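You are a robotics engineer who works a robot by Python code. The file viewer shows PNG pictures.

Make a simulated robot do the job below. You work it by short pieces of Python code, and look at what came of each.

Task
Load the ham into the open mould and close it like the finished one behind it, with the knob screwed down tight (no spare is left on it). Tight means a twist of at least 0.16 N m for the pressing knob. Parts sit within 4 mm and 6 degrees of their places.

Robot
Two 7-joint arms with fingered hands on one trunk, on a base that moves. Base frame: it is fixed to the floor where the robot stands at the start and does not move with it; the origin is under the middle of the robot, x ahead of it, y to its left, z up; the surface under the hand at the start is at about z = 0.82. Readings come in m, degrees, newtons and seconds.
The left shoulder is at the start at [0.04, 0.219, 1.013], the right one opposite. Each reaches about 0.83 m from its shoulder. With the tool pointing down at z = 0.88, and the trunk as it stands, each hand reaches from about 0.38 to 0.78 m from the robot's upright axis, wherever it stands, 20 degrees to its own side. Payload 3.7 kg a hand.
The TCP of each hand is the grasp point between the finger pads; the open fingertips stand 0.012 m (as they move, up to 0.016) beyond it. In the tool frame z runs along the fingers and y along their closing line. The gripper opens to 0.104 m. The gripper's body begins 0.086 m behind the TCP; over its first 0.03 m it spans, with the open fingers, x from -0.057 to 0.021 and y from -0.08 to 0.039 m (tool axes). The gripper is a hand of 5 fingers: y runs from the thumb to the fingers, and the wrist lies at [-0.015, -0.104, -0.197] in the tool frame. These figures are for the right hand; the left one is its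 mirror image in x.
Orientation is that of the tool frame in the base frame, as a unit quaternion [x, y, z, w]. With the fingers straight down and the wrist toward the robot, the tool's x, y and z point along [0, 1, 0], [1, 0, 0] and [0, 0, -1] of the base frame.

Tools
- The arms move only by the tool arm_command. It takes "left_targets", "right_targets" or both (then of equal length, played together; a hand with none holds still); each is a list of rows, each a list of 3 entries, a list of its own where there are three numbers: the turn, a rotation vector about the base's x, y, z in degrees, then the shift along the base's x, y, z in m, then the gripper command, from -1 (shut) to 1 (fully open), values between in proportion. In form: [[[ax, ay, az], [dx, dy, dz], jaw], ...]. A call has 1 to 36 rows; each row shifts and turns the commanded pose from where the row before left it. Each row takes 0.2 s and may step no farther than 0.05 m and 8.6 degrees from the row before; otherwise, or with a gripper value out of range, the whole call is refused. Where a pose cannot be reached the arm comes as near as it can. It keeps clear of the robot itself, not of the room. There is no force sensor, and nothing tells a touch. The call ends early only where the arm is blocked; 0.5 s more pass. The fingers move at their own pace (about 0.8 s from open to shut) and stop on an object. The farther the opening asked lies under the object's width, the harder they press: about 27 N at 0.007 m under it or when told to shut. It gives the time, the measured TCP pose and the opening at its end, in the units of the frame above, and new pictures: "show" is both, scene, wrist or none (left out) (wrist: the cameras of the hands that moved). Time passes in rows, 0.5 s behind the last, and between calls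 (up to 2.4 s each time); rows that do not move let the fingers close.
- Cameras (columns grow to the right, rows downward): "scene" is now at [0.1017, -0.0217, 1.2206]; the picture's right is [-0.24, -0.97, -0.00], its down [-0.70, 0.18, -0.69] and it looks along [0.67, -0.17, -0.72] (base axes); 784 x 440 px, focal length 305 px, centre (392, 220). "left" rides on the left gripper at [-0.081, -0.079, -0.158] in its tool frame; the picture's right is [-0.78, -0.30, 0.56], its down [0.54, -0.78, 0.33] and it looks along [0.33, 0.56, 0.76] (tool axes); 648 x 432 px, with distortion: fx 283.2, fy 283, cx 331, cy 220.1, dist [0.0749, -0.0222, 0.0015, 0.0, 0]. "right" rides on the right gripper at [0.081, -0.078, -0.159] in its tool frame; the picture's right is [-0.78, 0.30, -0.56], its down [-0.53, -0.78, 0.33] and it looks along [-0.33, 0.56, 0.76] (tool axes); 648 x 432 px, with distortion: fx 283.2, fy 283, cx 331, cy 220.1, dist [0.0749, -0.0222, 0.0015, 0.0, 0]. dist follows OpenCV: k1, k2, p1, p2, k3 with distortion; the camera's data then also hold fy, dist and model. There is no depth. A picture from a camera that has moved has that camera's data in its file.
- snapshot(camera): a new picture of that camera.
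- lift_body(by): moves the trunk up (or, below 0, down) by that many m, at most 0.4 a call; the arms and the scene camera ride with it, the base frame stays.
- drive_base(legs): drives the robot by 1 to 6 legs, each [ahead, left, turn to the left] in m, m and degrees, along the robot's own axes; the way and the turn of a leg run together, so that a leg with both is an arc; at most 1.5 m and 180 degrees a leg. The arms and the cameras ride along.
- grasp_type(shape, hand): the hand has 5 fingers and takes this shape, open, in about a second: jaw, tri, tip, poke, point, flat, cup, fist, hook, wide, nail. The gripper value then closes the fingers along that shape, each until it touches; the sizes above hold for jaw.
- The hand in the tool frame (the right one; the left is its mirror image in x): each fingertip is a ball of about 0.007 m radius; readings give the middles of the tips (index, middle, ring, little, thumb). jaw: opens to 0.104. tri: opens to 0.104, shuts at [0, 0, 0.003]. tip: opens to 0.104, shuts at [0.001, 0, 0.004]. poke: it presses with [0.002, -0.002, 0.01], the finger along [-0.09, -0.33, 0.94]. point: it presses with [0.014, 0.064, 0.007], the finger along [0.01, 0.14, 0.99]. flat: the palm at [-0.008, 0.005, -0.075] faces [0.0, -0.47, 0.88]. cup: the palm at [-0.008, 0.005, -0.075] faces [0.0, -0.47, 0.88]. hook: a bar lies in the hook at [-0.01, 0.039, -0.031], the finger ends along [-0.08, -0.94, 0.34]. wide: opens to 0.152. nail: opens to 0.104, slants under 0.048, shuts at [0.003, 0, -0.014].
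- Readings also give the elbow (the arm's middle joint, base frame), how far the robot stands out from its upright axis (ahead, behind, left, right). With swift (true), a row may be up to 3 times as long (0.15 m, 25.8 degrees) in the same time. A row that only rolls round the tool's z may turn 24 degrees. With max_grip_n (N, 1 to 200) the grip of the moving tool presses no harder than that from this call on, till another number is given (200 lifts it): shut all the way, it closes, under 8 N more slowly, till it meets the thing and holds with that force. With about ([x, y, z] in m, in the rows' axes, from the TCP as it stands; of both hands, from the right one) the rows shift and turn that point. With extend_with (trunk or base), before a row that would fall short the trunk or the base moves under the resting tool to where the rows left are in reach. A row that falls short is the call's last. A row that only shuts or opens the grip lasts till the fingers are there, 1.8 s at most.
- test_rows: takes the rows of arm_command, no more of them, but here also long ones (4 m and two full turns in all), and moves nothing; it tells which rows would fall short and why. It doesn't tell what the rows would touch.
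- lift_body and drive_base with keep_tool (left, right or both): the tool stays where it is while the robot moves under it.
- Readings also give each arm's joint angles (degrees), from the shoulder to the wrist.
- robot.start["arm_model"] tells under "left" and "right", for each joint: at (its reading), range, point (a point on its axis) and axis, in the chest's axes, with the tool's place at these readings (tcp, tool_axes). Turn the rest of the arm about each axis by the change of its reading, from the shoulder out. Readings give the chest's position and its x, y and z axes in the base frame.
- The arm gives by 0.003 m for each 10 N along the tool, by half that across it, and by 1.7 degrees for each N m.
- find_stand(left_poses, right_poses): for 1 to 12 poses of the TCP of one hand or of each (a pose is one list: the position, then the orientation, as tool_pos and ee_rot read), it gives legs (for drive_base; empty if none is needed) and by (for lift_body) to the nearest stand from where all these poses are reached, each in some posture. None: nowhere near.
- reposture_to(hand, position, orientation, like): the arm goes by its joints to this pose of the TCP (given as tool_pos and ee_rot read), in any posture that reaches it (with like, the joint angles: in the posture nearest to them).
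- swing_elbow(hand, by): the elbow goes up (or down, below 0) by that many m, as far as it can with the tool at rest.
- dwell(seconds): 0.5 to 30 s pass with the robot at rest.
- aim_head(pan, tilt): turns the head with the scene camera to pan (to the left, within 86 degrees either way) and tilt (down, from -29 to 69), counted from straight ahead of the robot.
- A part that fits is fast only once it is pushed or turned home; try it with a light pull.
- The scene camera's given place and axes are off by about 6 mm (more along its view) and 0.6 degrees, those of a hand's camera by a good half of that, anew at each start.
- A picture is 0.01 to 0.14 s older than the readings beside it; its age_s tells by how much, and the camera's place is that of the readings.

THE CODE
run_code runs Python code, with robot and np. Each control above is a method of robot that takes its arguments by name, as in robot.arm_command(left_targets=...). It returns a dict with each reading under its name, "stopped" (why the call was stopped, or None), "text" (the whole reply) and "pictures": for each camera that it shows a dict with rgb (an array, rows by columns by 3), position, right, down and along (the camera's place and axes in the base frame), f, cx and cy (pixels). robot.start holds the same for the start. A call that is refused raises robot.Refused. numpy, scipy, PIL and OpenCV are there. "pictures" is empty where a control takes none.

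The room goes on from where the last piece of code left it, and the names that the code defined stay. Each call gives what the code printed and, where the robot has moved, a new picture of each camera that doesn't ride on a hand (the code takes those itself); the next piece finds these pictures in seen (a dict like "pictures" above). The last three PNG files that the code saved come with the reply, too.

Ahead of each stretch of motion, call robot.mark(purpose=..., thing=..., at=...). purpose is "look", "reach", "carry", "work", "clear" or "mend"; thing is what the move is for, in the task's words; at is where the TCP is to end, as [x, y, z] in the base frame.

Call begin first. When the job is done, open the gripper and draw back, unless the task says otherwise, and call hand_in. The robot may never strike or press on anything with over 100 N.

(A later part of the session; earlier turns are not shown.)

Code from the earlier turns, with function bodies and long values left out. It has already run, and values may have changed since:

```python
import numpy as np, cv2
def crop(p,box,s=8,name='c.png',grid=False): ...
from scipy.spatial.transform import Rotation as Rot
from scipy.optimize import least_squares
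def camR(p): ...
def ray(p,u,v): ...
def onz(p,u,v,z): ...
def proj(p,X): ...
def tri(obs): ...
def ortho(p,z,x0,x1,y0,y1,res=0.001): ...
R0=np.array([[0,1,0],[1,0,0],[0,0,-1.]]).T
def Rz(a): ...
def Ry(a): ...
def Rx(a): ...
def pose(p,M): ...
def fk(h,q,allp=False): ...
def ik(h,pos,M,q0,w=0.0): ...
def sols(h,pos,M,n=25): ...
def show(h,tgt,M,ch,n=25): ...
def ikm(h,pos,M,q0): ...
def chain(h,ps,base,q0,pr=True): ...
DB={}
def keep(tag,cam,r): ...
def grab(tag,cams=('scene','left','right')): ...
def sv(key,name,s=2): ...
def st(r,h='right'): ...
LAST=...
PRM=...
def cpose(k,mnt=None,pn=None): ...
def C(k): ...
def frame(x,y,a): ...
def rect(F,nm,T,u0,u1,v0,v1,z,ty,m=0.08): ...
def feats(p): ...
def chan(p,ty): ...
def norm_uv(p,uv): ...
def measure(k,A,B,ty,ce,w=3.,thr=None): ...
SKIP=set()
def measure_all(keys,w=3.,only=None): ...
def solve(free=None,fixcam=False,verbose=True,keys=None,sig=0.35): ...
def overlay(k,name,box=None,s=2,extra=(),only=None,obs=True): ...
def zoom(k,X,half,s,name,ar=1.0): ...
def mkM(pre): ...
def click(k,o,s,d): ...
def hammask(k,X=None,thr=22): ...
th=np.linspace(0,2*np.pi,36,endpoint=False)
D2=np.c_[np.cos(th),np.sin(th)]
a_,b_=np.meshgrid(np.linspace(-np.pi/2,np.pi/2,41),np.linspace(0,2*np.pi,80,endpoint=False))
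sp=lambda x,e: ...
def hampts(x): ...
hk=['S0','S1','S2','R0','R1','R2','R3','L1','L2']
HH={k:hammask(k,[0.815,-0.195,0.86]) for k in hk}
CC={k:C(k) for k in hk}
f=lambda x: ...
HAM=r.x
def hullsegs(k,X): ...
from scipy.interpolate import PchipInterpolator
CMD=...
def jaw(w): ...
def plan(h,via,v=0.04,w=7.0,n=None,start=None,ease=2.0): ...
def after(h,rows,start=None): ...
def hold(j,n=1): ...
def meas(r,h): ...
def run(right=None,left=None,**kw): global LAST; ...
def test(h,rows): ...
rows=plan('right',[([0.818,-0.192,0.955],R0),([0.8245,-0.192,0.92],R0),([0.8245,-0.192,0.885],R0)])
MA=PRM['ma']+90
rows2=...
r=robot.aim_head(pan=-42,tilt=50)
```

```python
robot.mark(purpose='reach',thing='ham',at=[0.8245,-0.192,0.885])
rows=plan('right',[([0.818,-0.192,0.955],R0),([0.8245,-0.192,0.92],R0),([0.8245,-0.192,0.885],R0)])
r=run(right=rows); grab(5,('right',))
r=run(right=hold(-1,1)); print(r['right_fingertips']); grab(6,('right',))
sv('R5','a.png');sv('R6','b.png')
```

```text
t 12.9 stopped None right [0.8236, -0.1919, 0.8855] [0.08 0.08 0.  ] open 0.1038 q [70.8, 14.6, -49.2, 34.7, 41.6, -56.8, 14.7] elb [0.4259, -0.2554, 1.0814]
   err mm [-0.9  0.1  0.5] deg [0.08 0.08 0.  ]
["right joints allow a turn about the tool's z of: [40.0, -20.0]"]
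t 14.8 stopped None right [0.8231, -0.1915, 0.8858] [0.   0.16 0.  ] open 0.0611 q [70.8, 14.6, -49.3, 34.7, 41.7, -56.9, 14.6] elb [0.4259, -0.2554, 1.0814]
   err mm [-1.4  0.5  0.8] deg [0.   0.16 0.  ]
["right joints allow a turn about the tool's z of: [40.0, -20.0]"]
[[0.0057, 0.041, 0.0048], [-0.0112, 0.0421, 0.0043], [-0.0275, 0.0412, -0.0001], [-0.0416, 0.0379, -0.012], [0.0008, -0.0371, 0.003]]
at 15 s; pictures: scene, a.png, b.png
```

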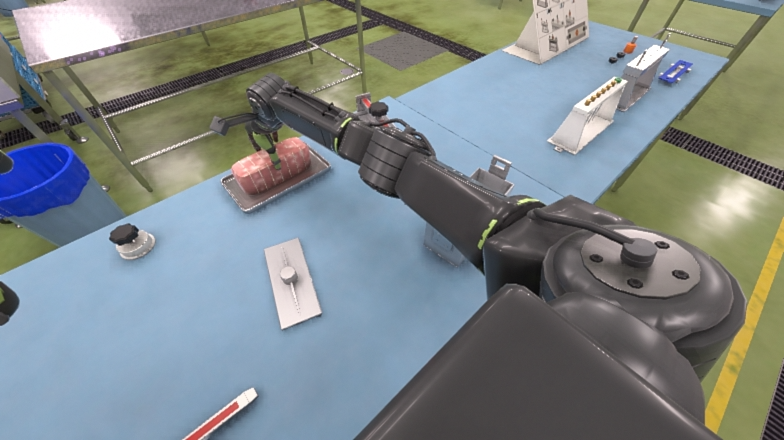

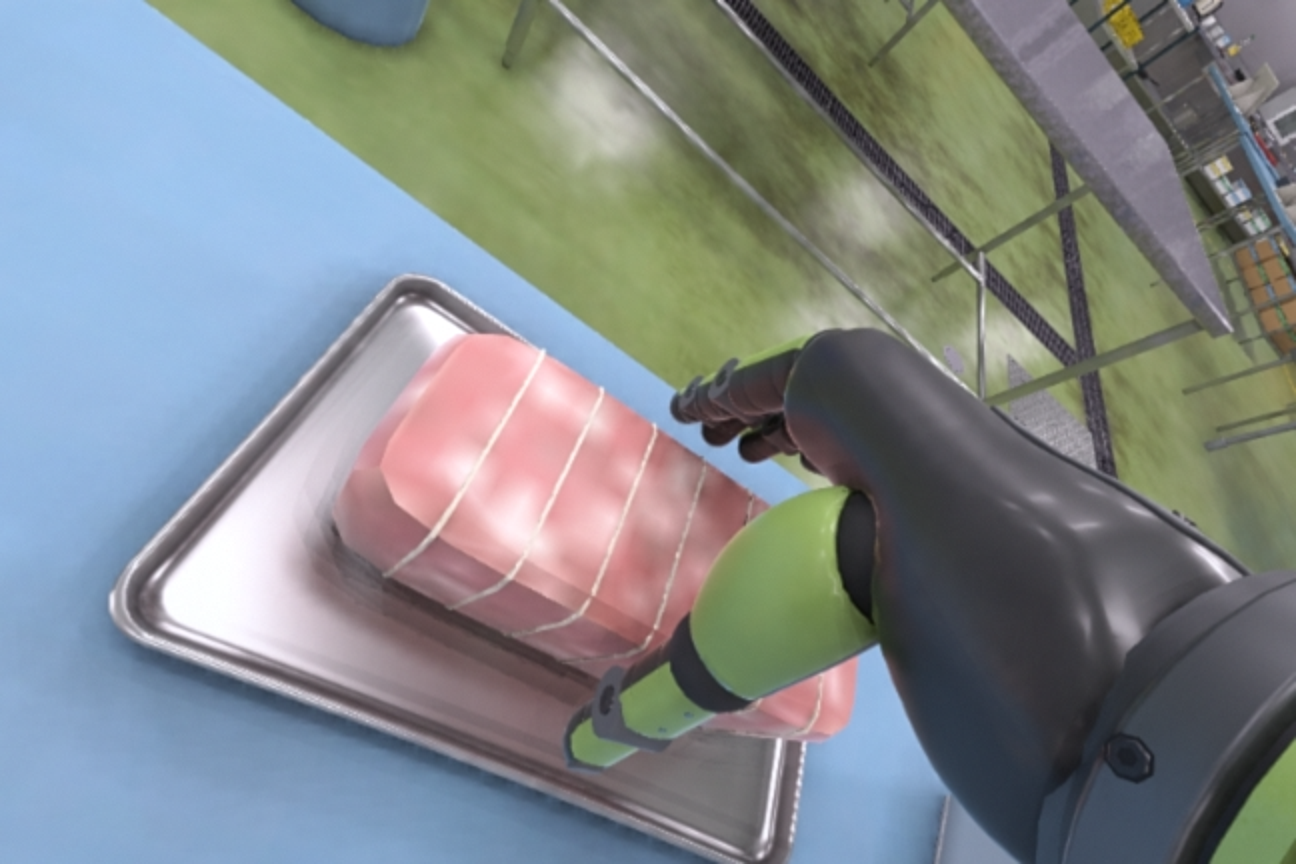

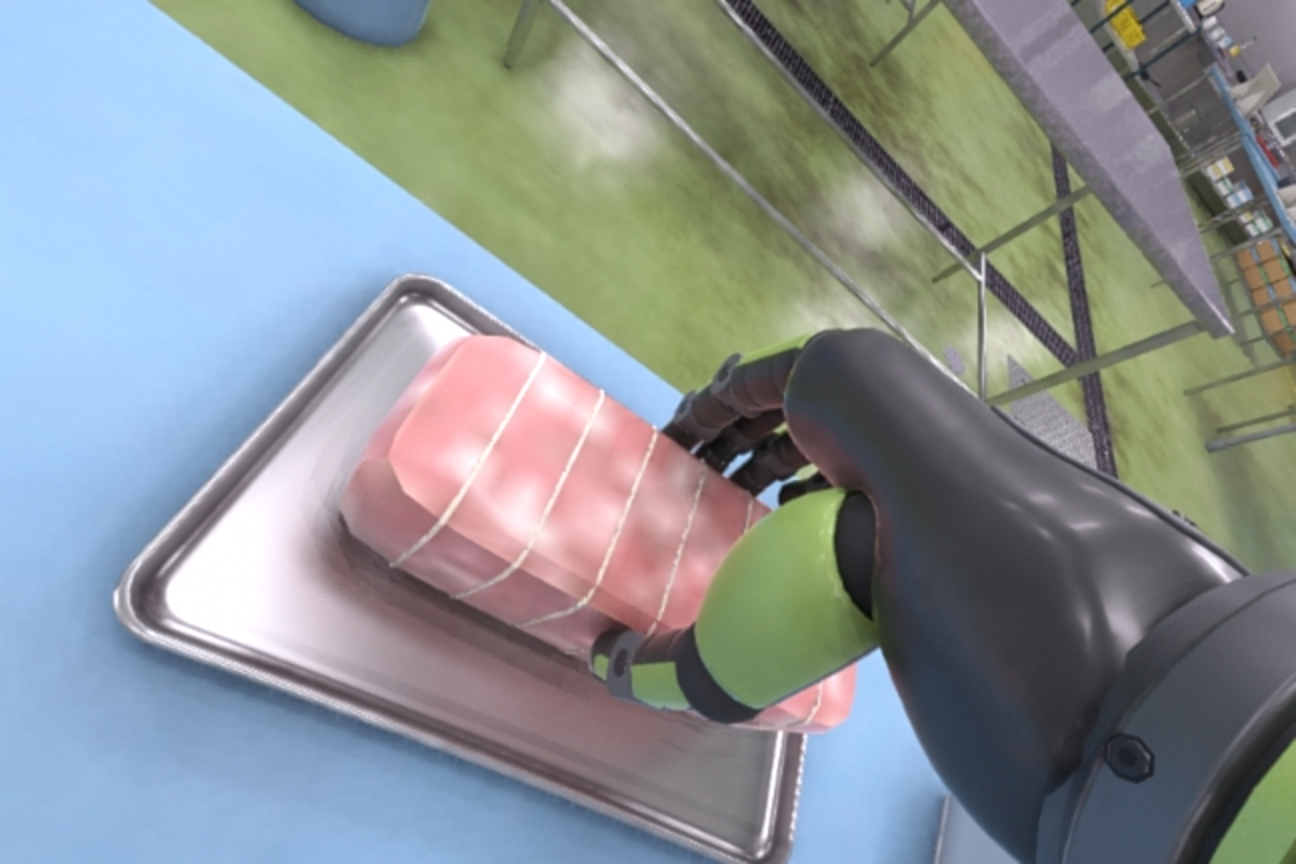

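```python
robot.mark(purpose='carry',thing='ham',at=[0.383,-0.428,0.925])
r=run(right=plan('right',[([0.8225,-0.192,0.92],R0)],v=0.012)); print(r['right_fingertips']); grab(7,('right','scene'))
sv('R7','a.png'); zoom('S7',[0.82,-0.195,0.89],50,8,'b.png',1.4)
```

```text
t 16.3 stopped None right [0.823, -0.1918, 0.9207] [ 0.08 -0.08 -0.16] open 0.0162 q [72.7, 16.1, -48.6, 38.9, 41.5, -61.8, 15.8] elb [0.4289, -0.2616, 1.0928]
   err mm [0.5 0.2 0.7] deg [ 0.08 -0.08 -0.16]
["right joints allow a turn about the tool's z of: [40.0, -20.0]"]
[[0.0057, 0.0151, 0.0038], [-0.0116, 0.019, 0.0038], [-0.0273, 0.0256, 0.0001], [-0.0421, 0.0203, -0.0117], [0.0008, -0.0134, 0.0021]]
S7 (200, 106, 340, 206) 8
at 17 s; pictures: scene, a.png, b.png
```

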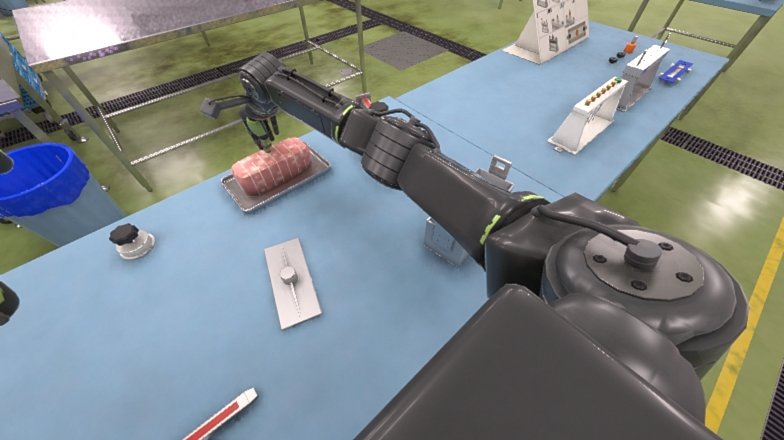

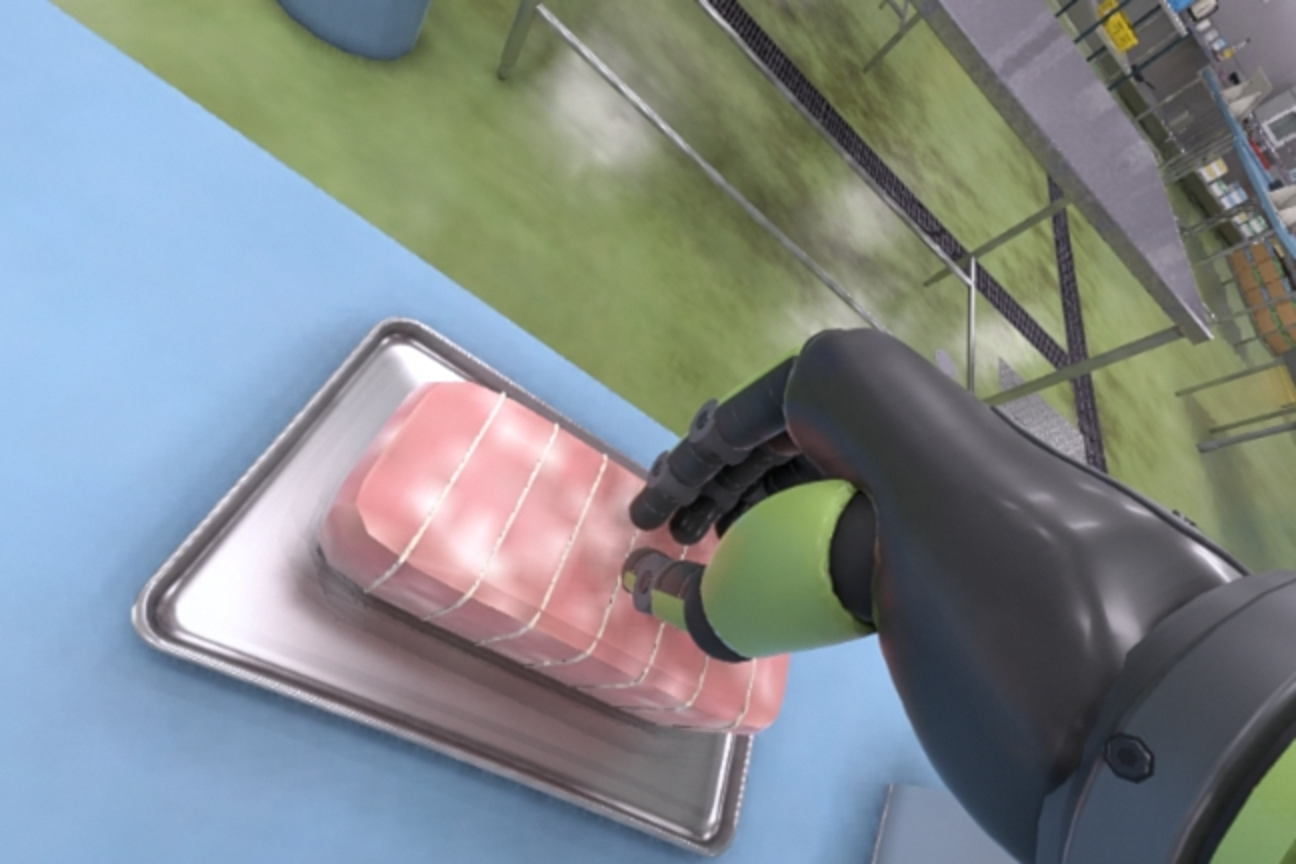

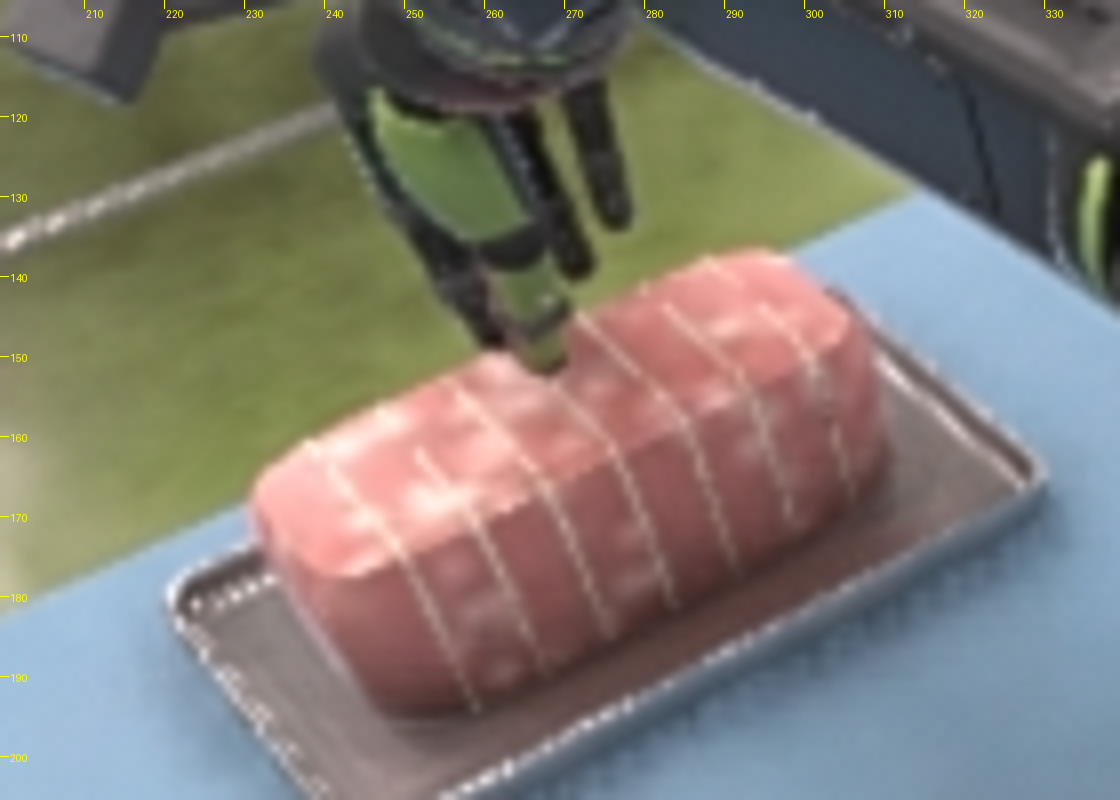

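```python
def onplane(p,u,v,n,d):
    r_=ray(p,u,v); o=np.array(p['position']); n=np.array(n,float); return o+r_*(d-o@n)/(r_@n)
crop(DB['R5'],(150,155,400,345),6,'a.png',True)
crop(DB['R7'],(150,180,400,370),6,'b.png',True)
overlay('R7','c.png',(150,180,400,380),5,hullsegs('R7',hampts(HAM)),only=[])
```

```text
at 17 s; pictures: a.png, b.png, c.png
```

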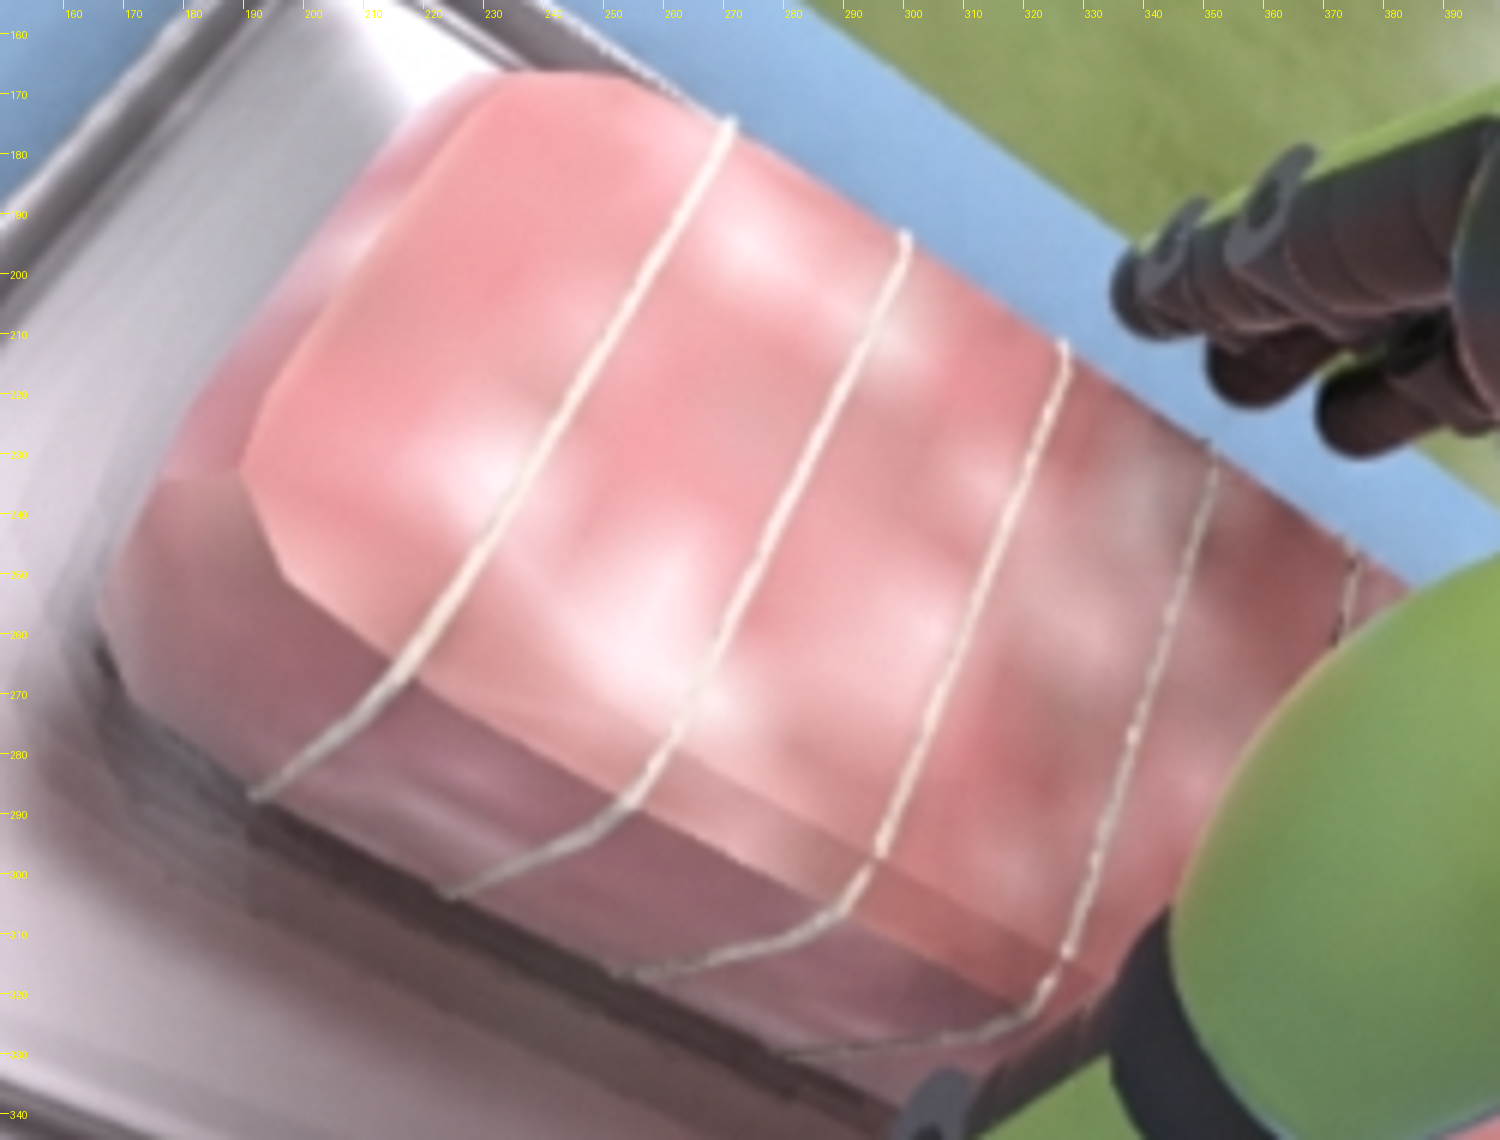

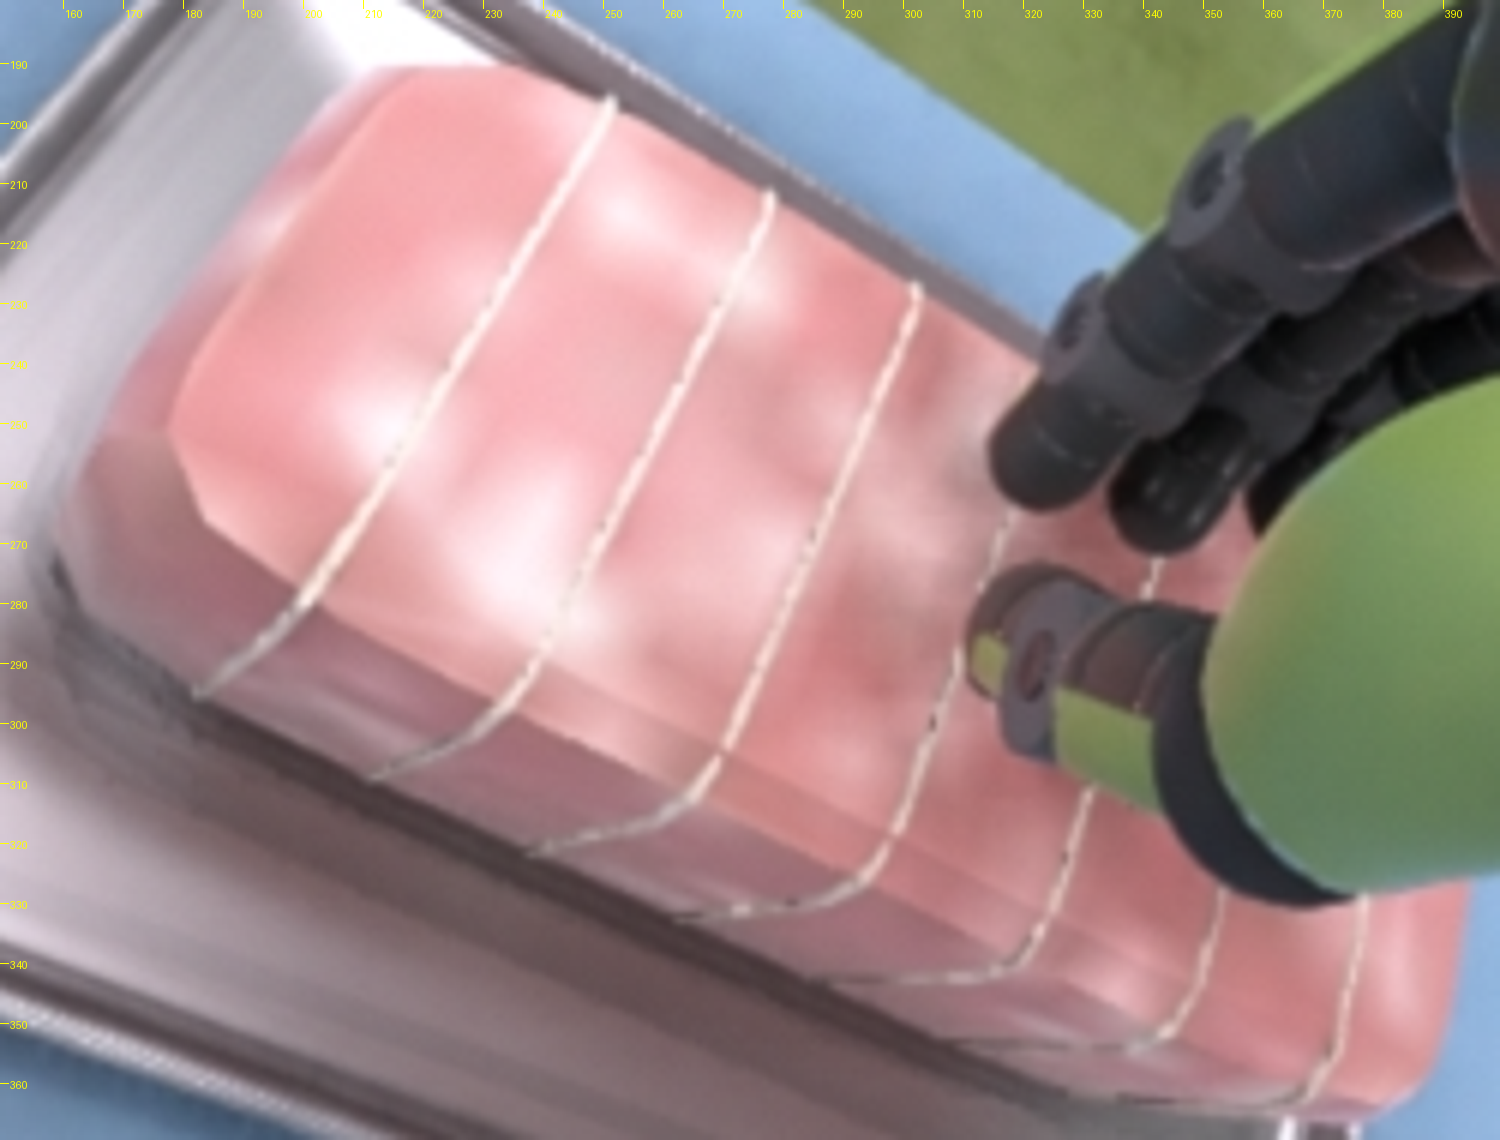

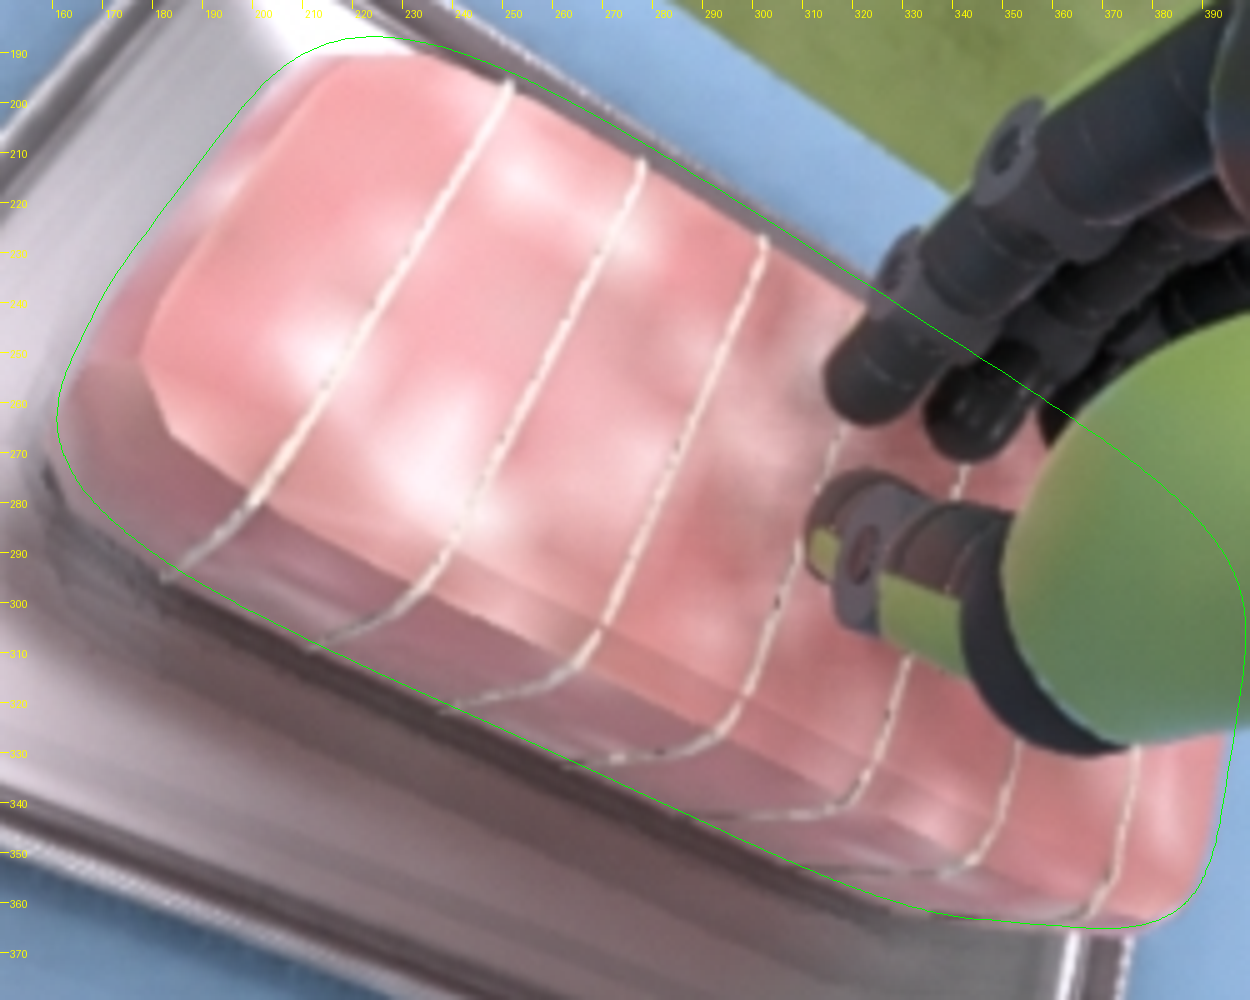

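```python
px=lambda o,s,X,Y:(o[0]+X/s-.5,o[1]+Y/s-.5)
for k,o,s,pp in (('R5',(150,155),6,[(1212,445),(1170,620),(1070,950),(1030,1015),(960,1040),(780,1057)]),('R7',(150,180),6,[(960,660),(897,828),(868,878),(810,905),(672,920)]),('R3',(159,191),7,[(928,258),(780,570),(765,598),(730,622),(667,655)])):
    print(k,[onplane(C(k),*px(o,s,*q),[0,1,0],-0.195)[[0,2]] for q in pp])
# string 3 chamfer corner, and top-face corner in several views
print(tri([(C('R5'),*px((150,155),6,1030,1015)),(C('R3'),*px((159,191),7,765,598)),(C('S0'),*px((328,65),10,675,322))]))
print(tri([(C('R5'),*px((150,155),6,843,910)),(C('R3'),*px((159,191),7,645,528)),(C('S0'),*px((328,65),10,577,338))]))
print(tri([(C('R5'),*px((150,155),6,735,122)),(C('R3'),*px((159,191),7,590,52)),(C('S0'),*px((328,65),10,345,232))]))
print(tri([(C('R5'),*px((150,155),6,1063,345)),(C('R3'),*px((159,191),7,820,192)),(C('S0'),*px((328,65),10,520,205))]))
print(tri([(C('R5'),*px((150,155),6,843,910)),(C('R7'),*px((150,180),6,695,800))]))
```

```text
R5 [array([0.8577, 0.8932]), array([0.8324, 0.896 ]), array([0.795 , 0.8963]), array([0.7889, 0.8926]), array([0.7871, 0.8802]), array([0.7873, 0.8365])]
R7 [array([0.8151, 0.8943]), array([0.7944, 0.8939]), array([0.7889, 0.8911]), array([0.7865, 0.8782]), array([0.7865, 0.8346])]
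R3 [array([0.8583, 0.894 ]), array([0.7948, 0.8933]), array([0.79  , 0.8923]), array([0.7883, 0.8794]), array([0.7876, 0.8509])]
(array([ 0.7899, -0.1955,  0.8909]), [array([-0.3, -1.2]), array([-0.2,  0.5]), array([ 0.1, -0.1])])
(array([ 0.791 , -0.1729,  0.8895]), [array([-1.4, -2. ]), array([-0.6,  0.4]), array([ 0.6, -0.3])])
(array([ 0.8592, -0.1278,  0.8906]), [array([-0.8, -0.6]), array([0.3, 0.2]), array([ 0.1, -0. ])])
(array([ 0.8582, -0.1724,  0.8929]), [array([ 0.1, -0.6]), array([-0.1,  0.3]), array([0., 0.])])
(array([ 0.7841, -0.1661,  0.9096]), [array([0.2, 0.8]), array([-0.1, -0.7])])
at 17 s; pictures: none, as the robot has not moved
```

```python
robot.mark(purpose='mend',thing='ham',at=[0.8245,-0.192,0.866])
r=run(right=hold(1,1)+plan('right',[([0.8245,-0.192,0.866],R0,1)],v=0.022,start=(CMD['right'][0],R0,1.0)))
r=run(right=hold(-1,1)); print(r['right_fingertips']); grab(8,('right',))
robot.mark(purpose='carry',thing='ham',at=[0.383,-0.428,0.925])
r=run(right=plan('right',[([0.8235,-0.192,0.89],R0)],v=0.01)); print(r['right_fingertips']); grab(9,('right','scene'))
sv('R8','a.png');sv('R9','b.png'); zoom('S9',[0.82,-0.195,0.89],50,8,'c.png',1.4)
```

```text
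t 23.2 stopped None right [0.8248, -0.193, 0.8653] [ 0.    0.   -0.16] open 0.0963 q [69.8, 13.1, -48.2, 31.0, 40.9, -53.8, 13.0] elb [0.4256, -0.2453, 1.0774]
   err mm [ 0.3 -1.  -0.7] deg [ 0.    0.   -0.16]
["right joints allow a turn about the tool's z of: [30.0, -10.0]"]
t 24.9 stopped None right [0.8247, -0.1922, 0.8672] [ 0.    0.   -0.16] open 0.0688 q [69.9, 13.1, -48.2, 30.9, 40.9, -53.8, 13.0] elb [0.4256, -0.2453, 1.0774]
   err mm [ 0.2 -0.2  1.2] deg [ 0.    0.   -0.16]
["right joints allow a turn about the tool's z of: [30.0, -10.0]"]
[[0.0057, 0.0396, 0.0032], [-0.0111, 0.0398, 0.0038], [-0.0268, 0.0445, 0.001], [-0.0432, 0.0429, -0.0117], [0.0011, -0.0458, 0.0022]]
t 27.0 stopped None right [0.8243, -0.1921, 0.8893] [ 0.08 -0.08 -0.16] open 0.0587 q [71.2, 15.6, -51.5, 36.4, 43.2, -57.4, 16.1] elb [0.427, -0.2581, 1.0859]
   err mm [ 0.8 -0.1 -0.7] deg [ 0.08 -0.08 -0.16]
["right joints allow a turn about the tool's z of: [40.0, -20.0]"]
[[0.0056, 0.0375, 0.004], [-0.0114, 0.0387, 0.0031], [-0.0281, 0.0383, 0.0008], [-0.0418, 0.0394, -0.0122], [0.0008, -0.0401, 0.0031]]
S9 (200, 106, 340, 206) 8
at 27 s; pictures: scene, a.png, b.png, c.png
```

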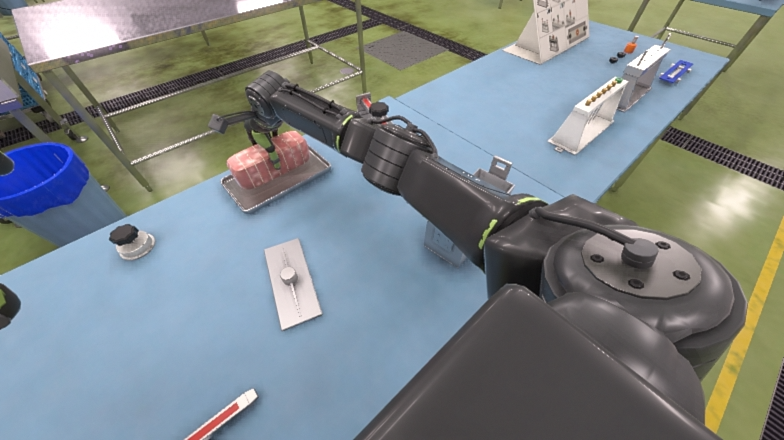

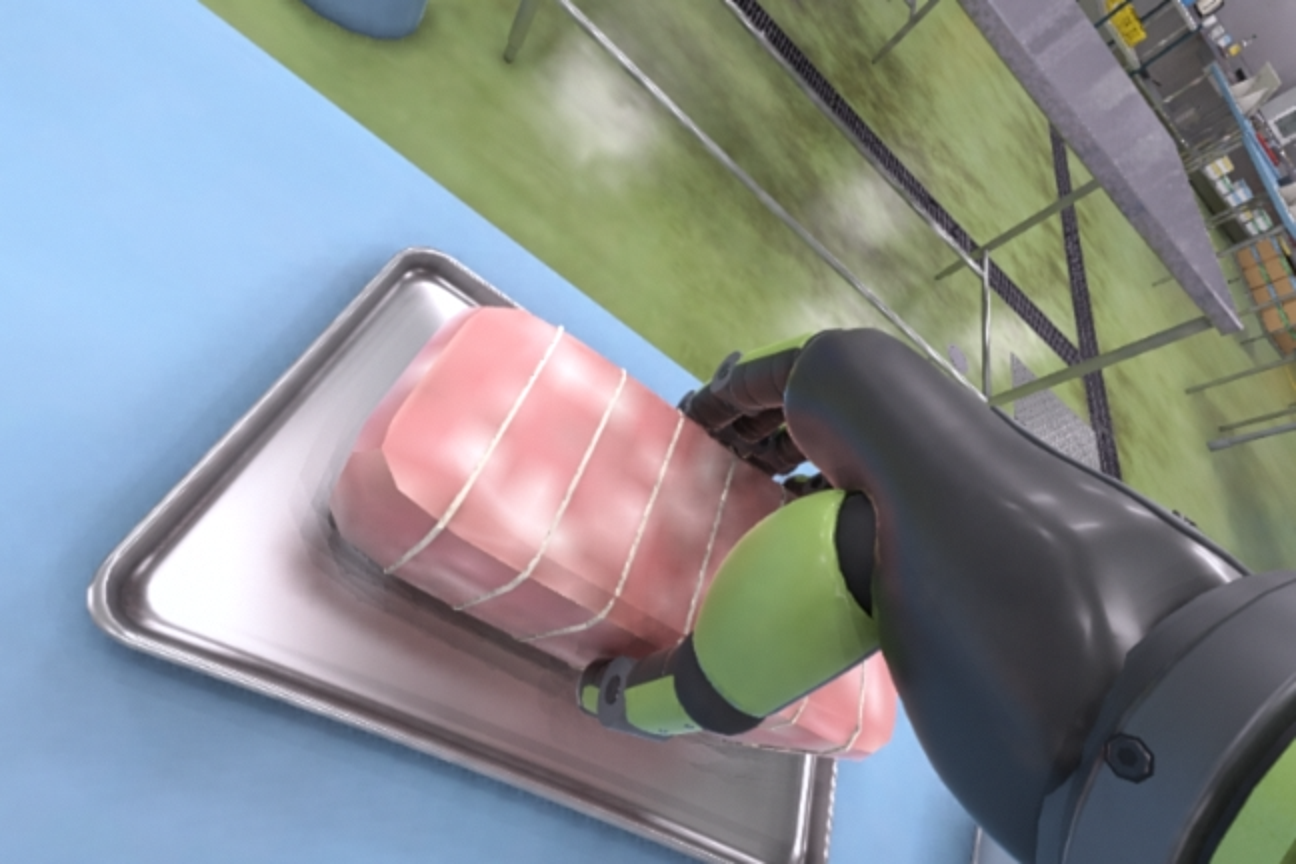

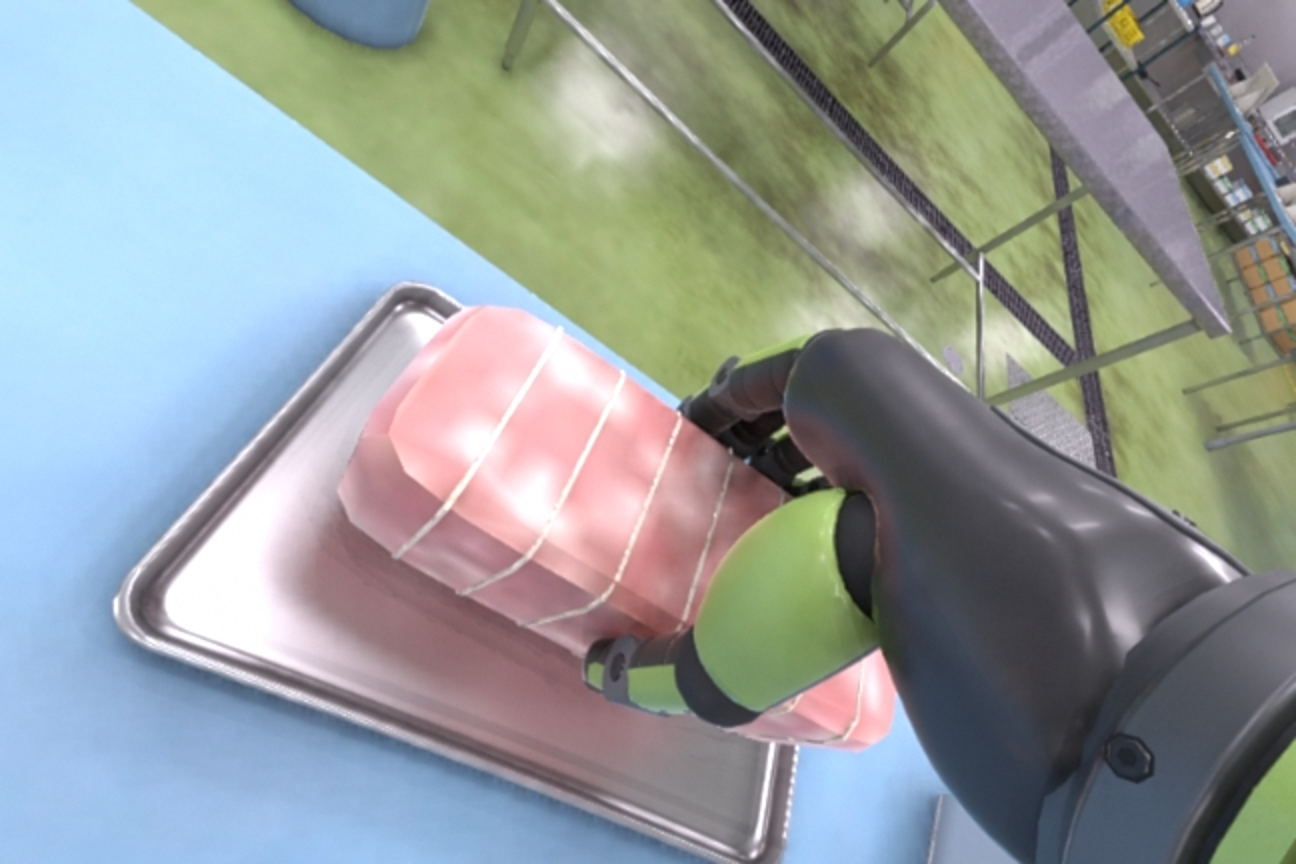

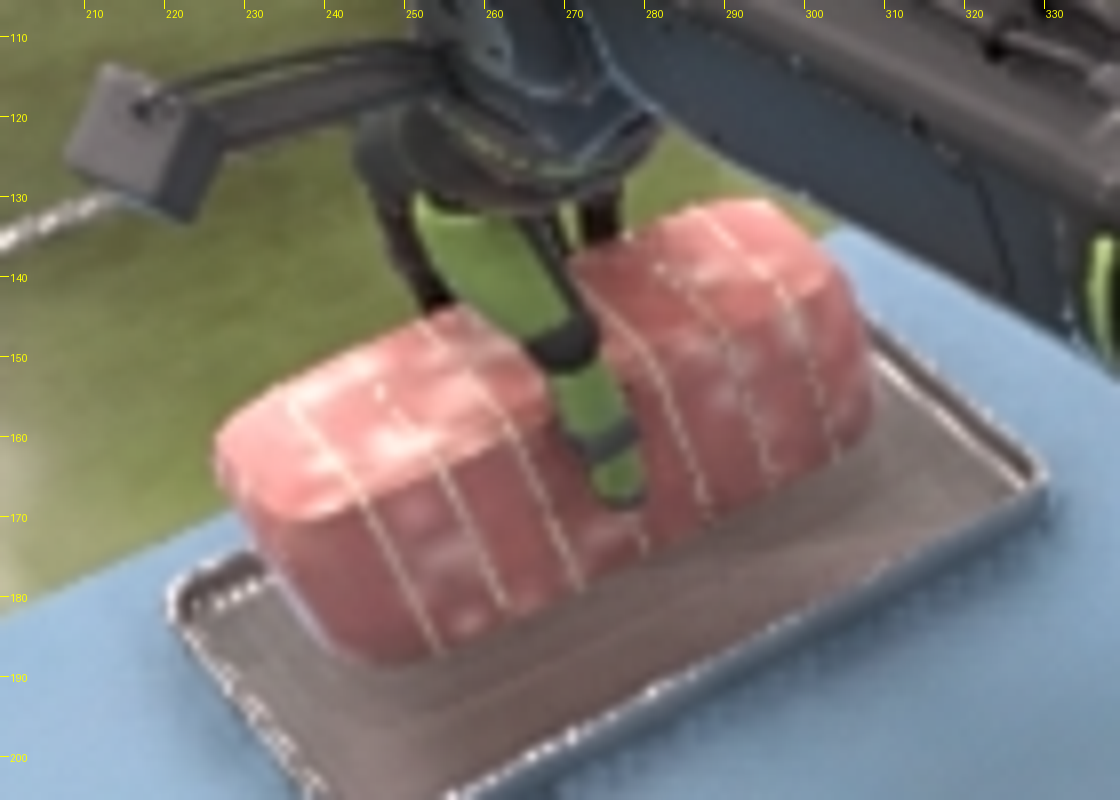

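```python
MA=PRM['ma']+90; RM=Rz(MA)@R0
pM=np.array([PRM['mx'],PRM['my'],0])+RM@[0.003,0.001,0]
print(pM)
rows=plan('right',[([0.81,-0.192,0.95],R0),([0.62,-0.235,1.025],Rz(3)@R0),([0.43,-0.385,1.03],RM),(pM+[0,0,1.012],RM)],v=0.036,ease=3)
test('right',rows)
r=run(right=rows); print(r['right_fingertips']); grab(10,('right','scene'))
sv('R10','a.png'); sv('S10','b.png')
```

```text
[ 0.3839 -0.4274  0.    ]
19 rows: every row is in reach
right fingertips at the last pose, as now bent (base frame): [[0.421, -0.416, 1.008], [0.423, -0.433, 1.008], [0.426, -0.45, 1.011], [0.43, -0.463, 1.024], [0.344, -0.432, 1.009]]
t 31.6 stopped None right [0.3827, -0.4264, 1.0115] [ 0.   -0.16  8.28] open 0.0582 q [53.7, 126.1, -62.8, 127.2, 108.2, -38.2, -6.1] elb [-0.0047, -0.4578, 1.2821]
   err mm [-1.2  1.  -0.5] deg [ 0.01 -0.16  0.06]
["right joints allow a turn about the tool's z of: [150.0, -120.0]"]
[[0.0056, 0.0375, 0.004], [-0.0114, 0.0387, 0.0031], [-0.0264, 0.0384, -0.0001], [-0.0418, 0.0394, -0.0122], [-0.0001, -0.0402, 0.0032]]
at 32 s; pictures: scene, a.png, b.png
```

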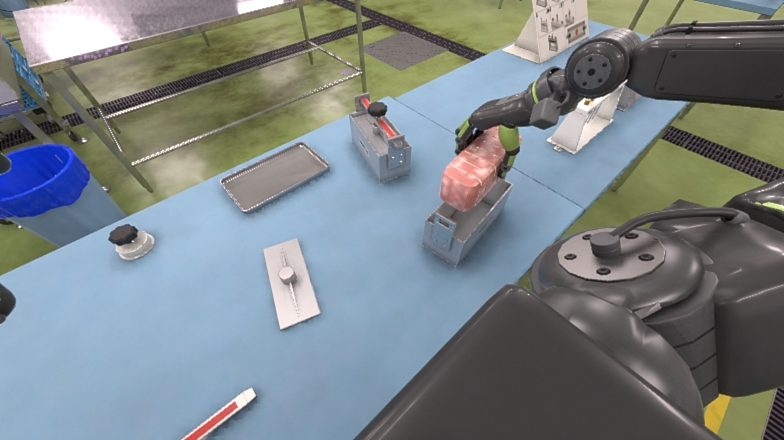

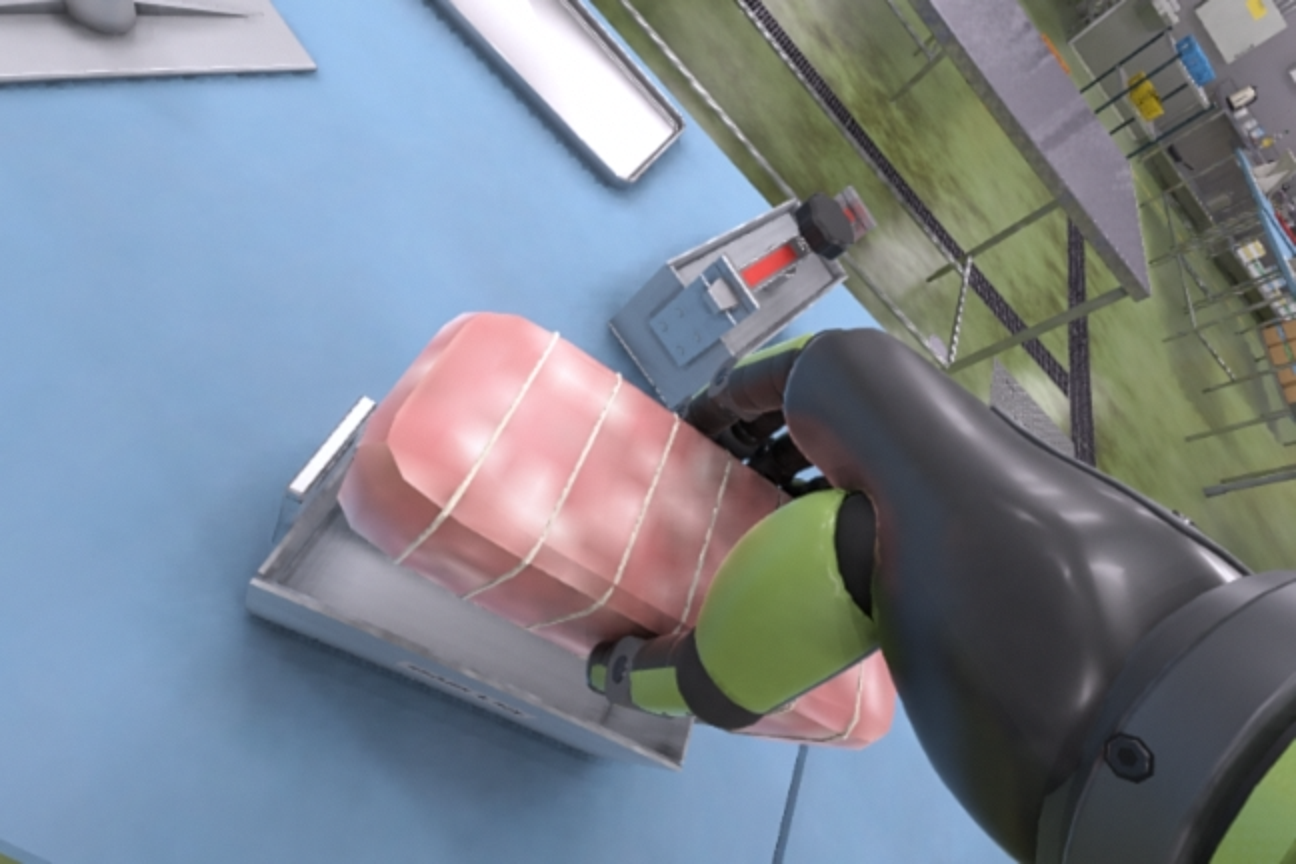

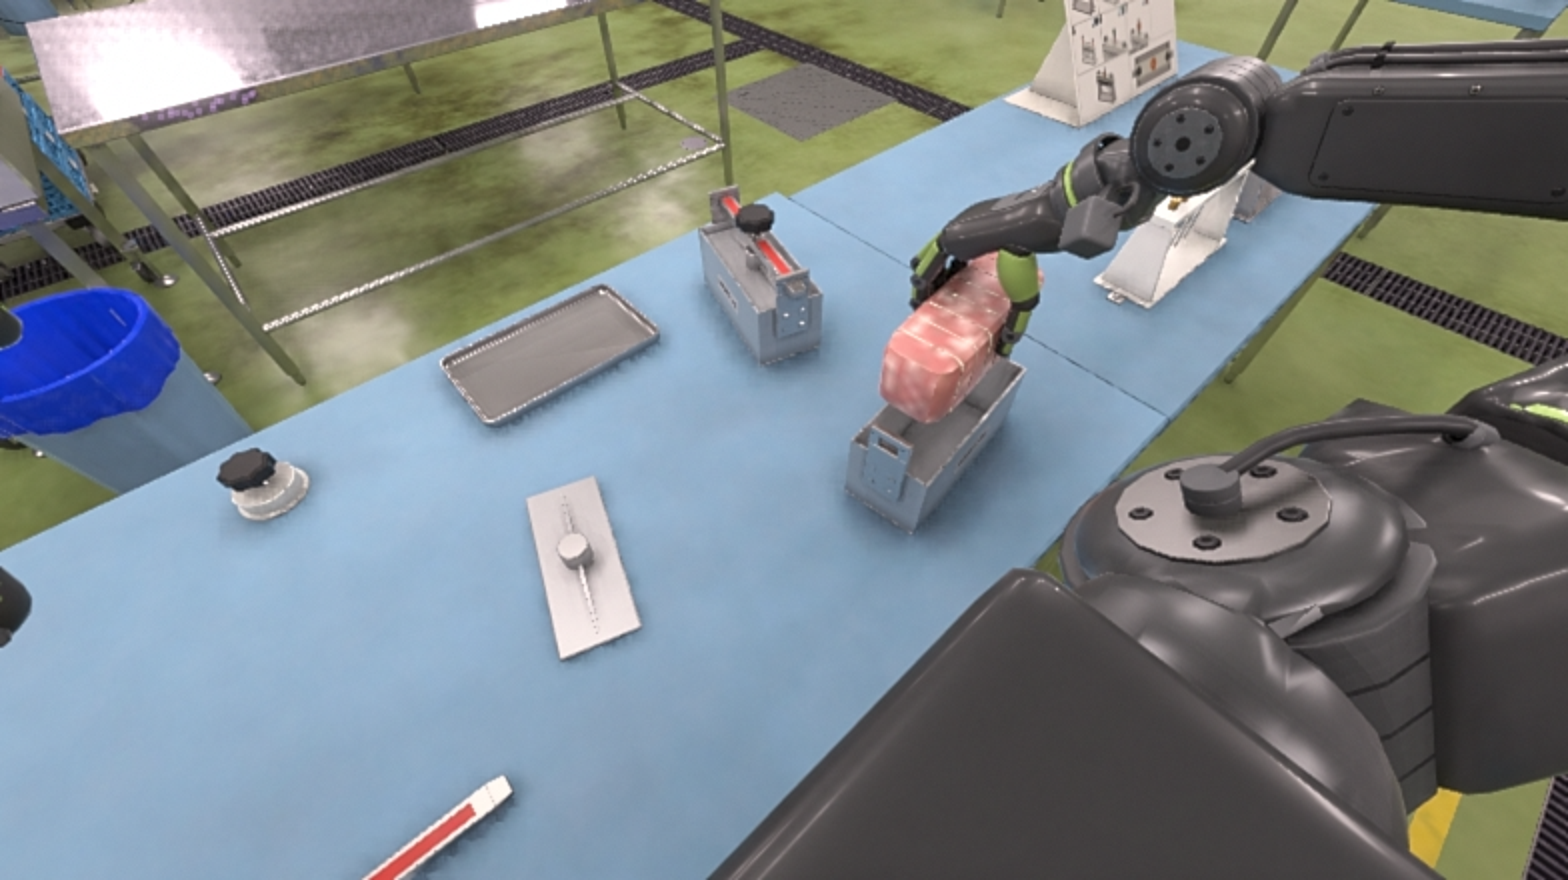

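```python
new=['S4','S10','R10','R5','R7']
for k in new:
    SKIP.update({(k,'mrim-u'),(k,'mrim+u'),(k,'tray'),(k,'f')} )
SKIP={s for s in SKIP if s[1]!='f'}|{(k,n) for k in DB for n in('frim','fear')}
measure_all(new,4,only=['lid','bar','far','mrim','mear'])
solve()
p,M,_=CMD['right']; c=p+M@[-0.003,-0.001,0.0085]
H=np.r_[c,PRM['ma'],0.094,0.032,0.0365,0.3,0.4]
overlay('R10','a.png',(110,140,460,400),4,hullsegs('R10',hampts(H)))
overlay('S10','b.png',(410,110,540,280),6,hullsegs('S10',hampts(H)))
```

```text
n 177 med 0.08732551743720007 bad []
{'tz': (0.8187, 2.4), 'lx': (0.5327, 1.6), 'ly': (-0.0643, 1.6), 'la': (-17.6907, 0.1), 'lL': (0.1913, 0.4), 'lW': (0.0748, 0.3), 'lz': (0.8224, 2.0), 'mx': (0.3831, 1.7), 'my': (-0.43, 1.8), 'ma': (-81.8158, 0.1), 'mL': (0.2012, 0.9), 'mW': (0.0858, 0.3), 'mz': (0.9076, 2.2), 'eW': (0.0419, 0.4), 'ez': (0.9519, 2.1), 'eL': (0.2102, 0.9), 'fx': (0.7084, 2.7), 'fy': (-0.4514, 2.5), 'fa': (-16.1715, 0.3), 'bx': (0.3936, 1.7), 'by': (0.205, 1.8), 'ba': (-91.6407, 0.2), 'bz': (0.83, 2.2), 'br0': (0.0162, 0.2), 'br1': (0.0979, 0.3), 'brw': (0.0118, 0.2), 'bW': (0.018, 50.0), 'rx': (0.8159, 22.4), 'ry': (-0.1952, 22.4), 'ra': (-90.1518, 0.3), 'rL': (0.247, 44.7), 'rW': (0.1295, 44.7), 'rz': (0.8342, 2.3), 'e0': (0.226, 50.0), 'e1': (0.9427, 2.4), 'ea': (-0.072, 0.2), 'et': (0.0054, 1.0), 'wW': (0.0213, 0.5), 'wz0': (0.9307, 2.2), 'wz1': (0.9439, 2.1)}
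scene [-3.   2.5 -1.5] [-0.62 -0.23  0.15]
left [-0.7 -2.3 -2.6] [ 0.03  0.02 -0.21]
right [-1.3 -0.3  0.6] [-0.1   0.06  0.23]
at 32 s; pictures: a.png, b.png
```

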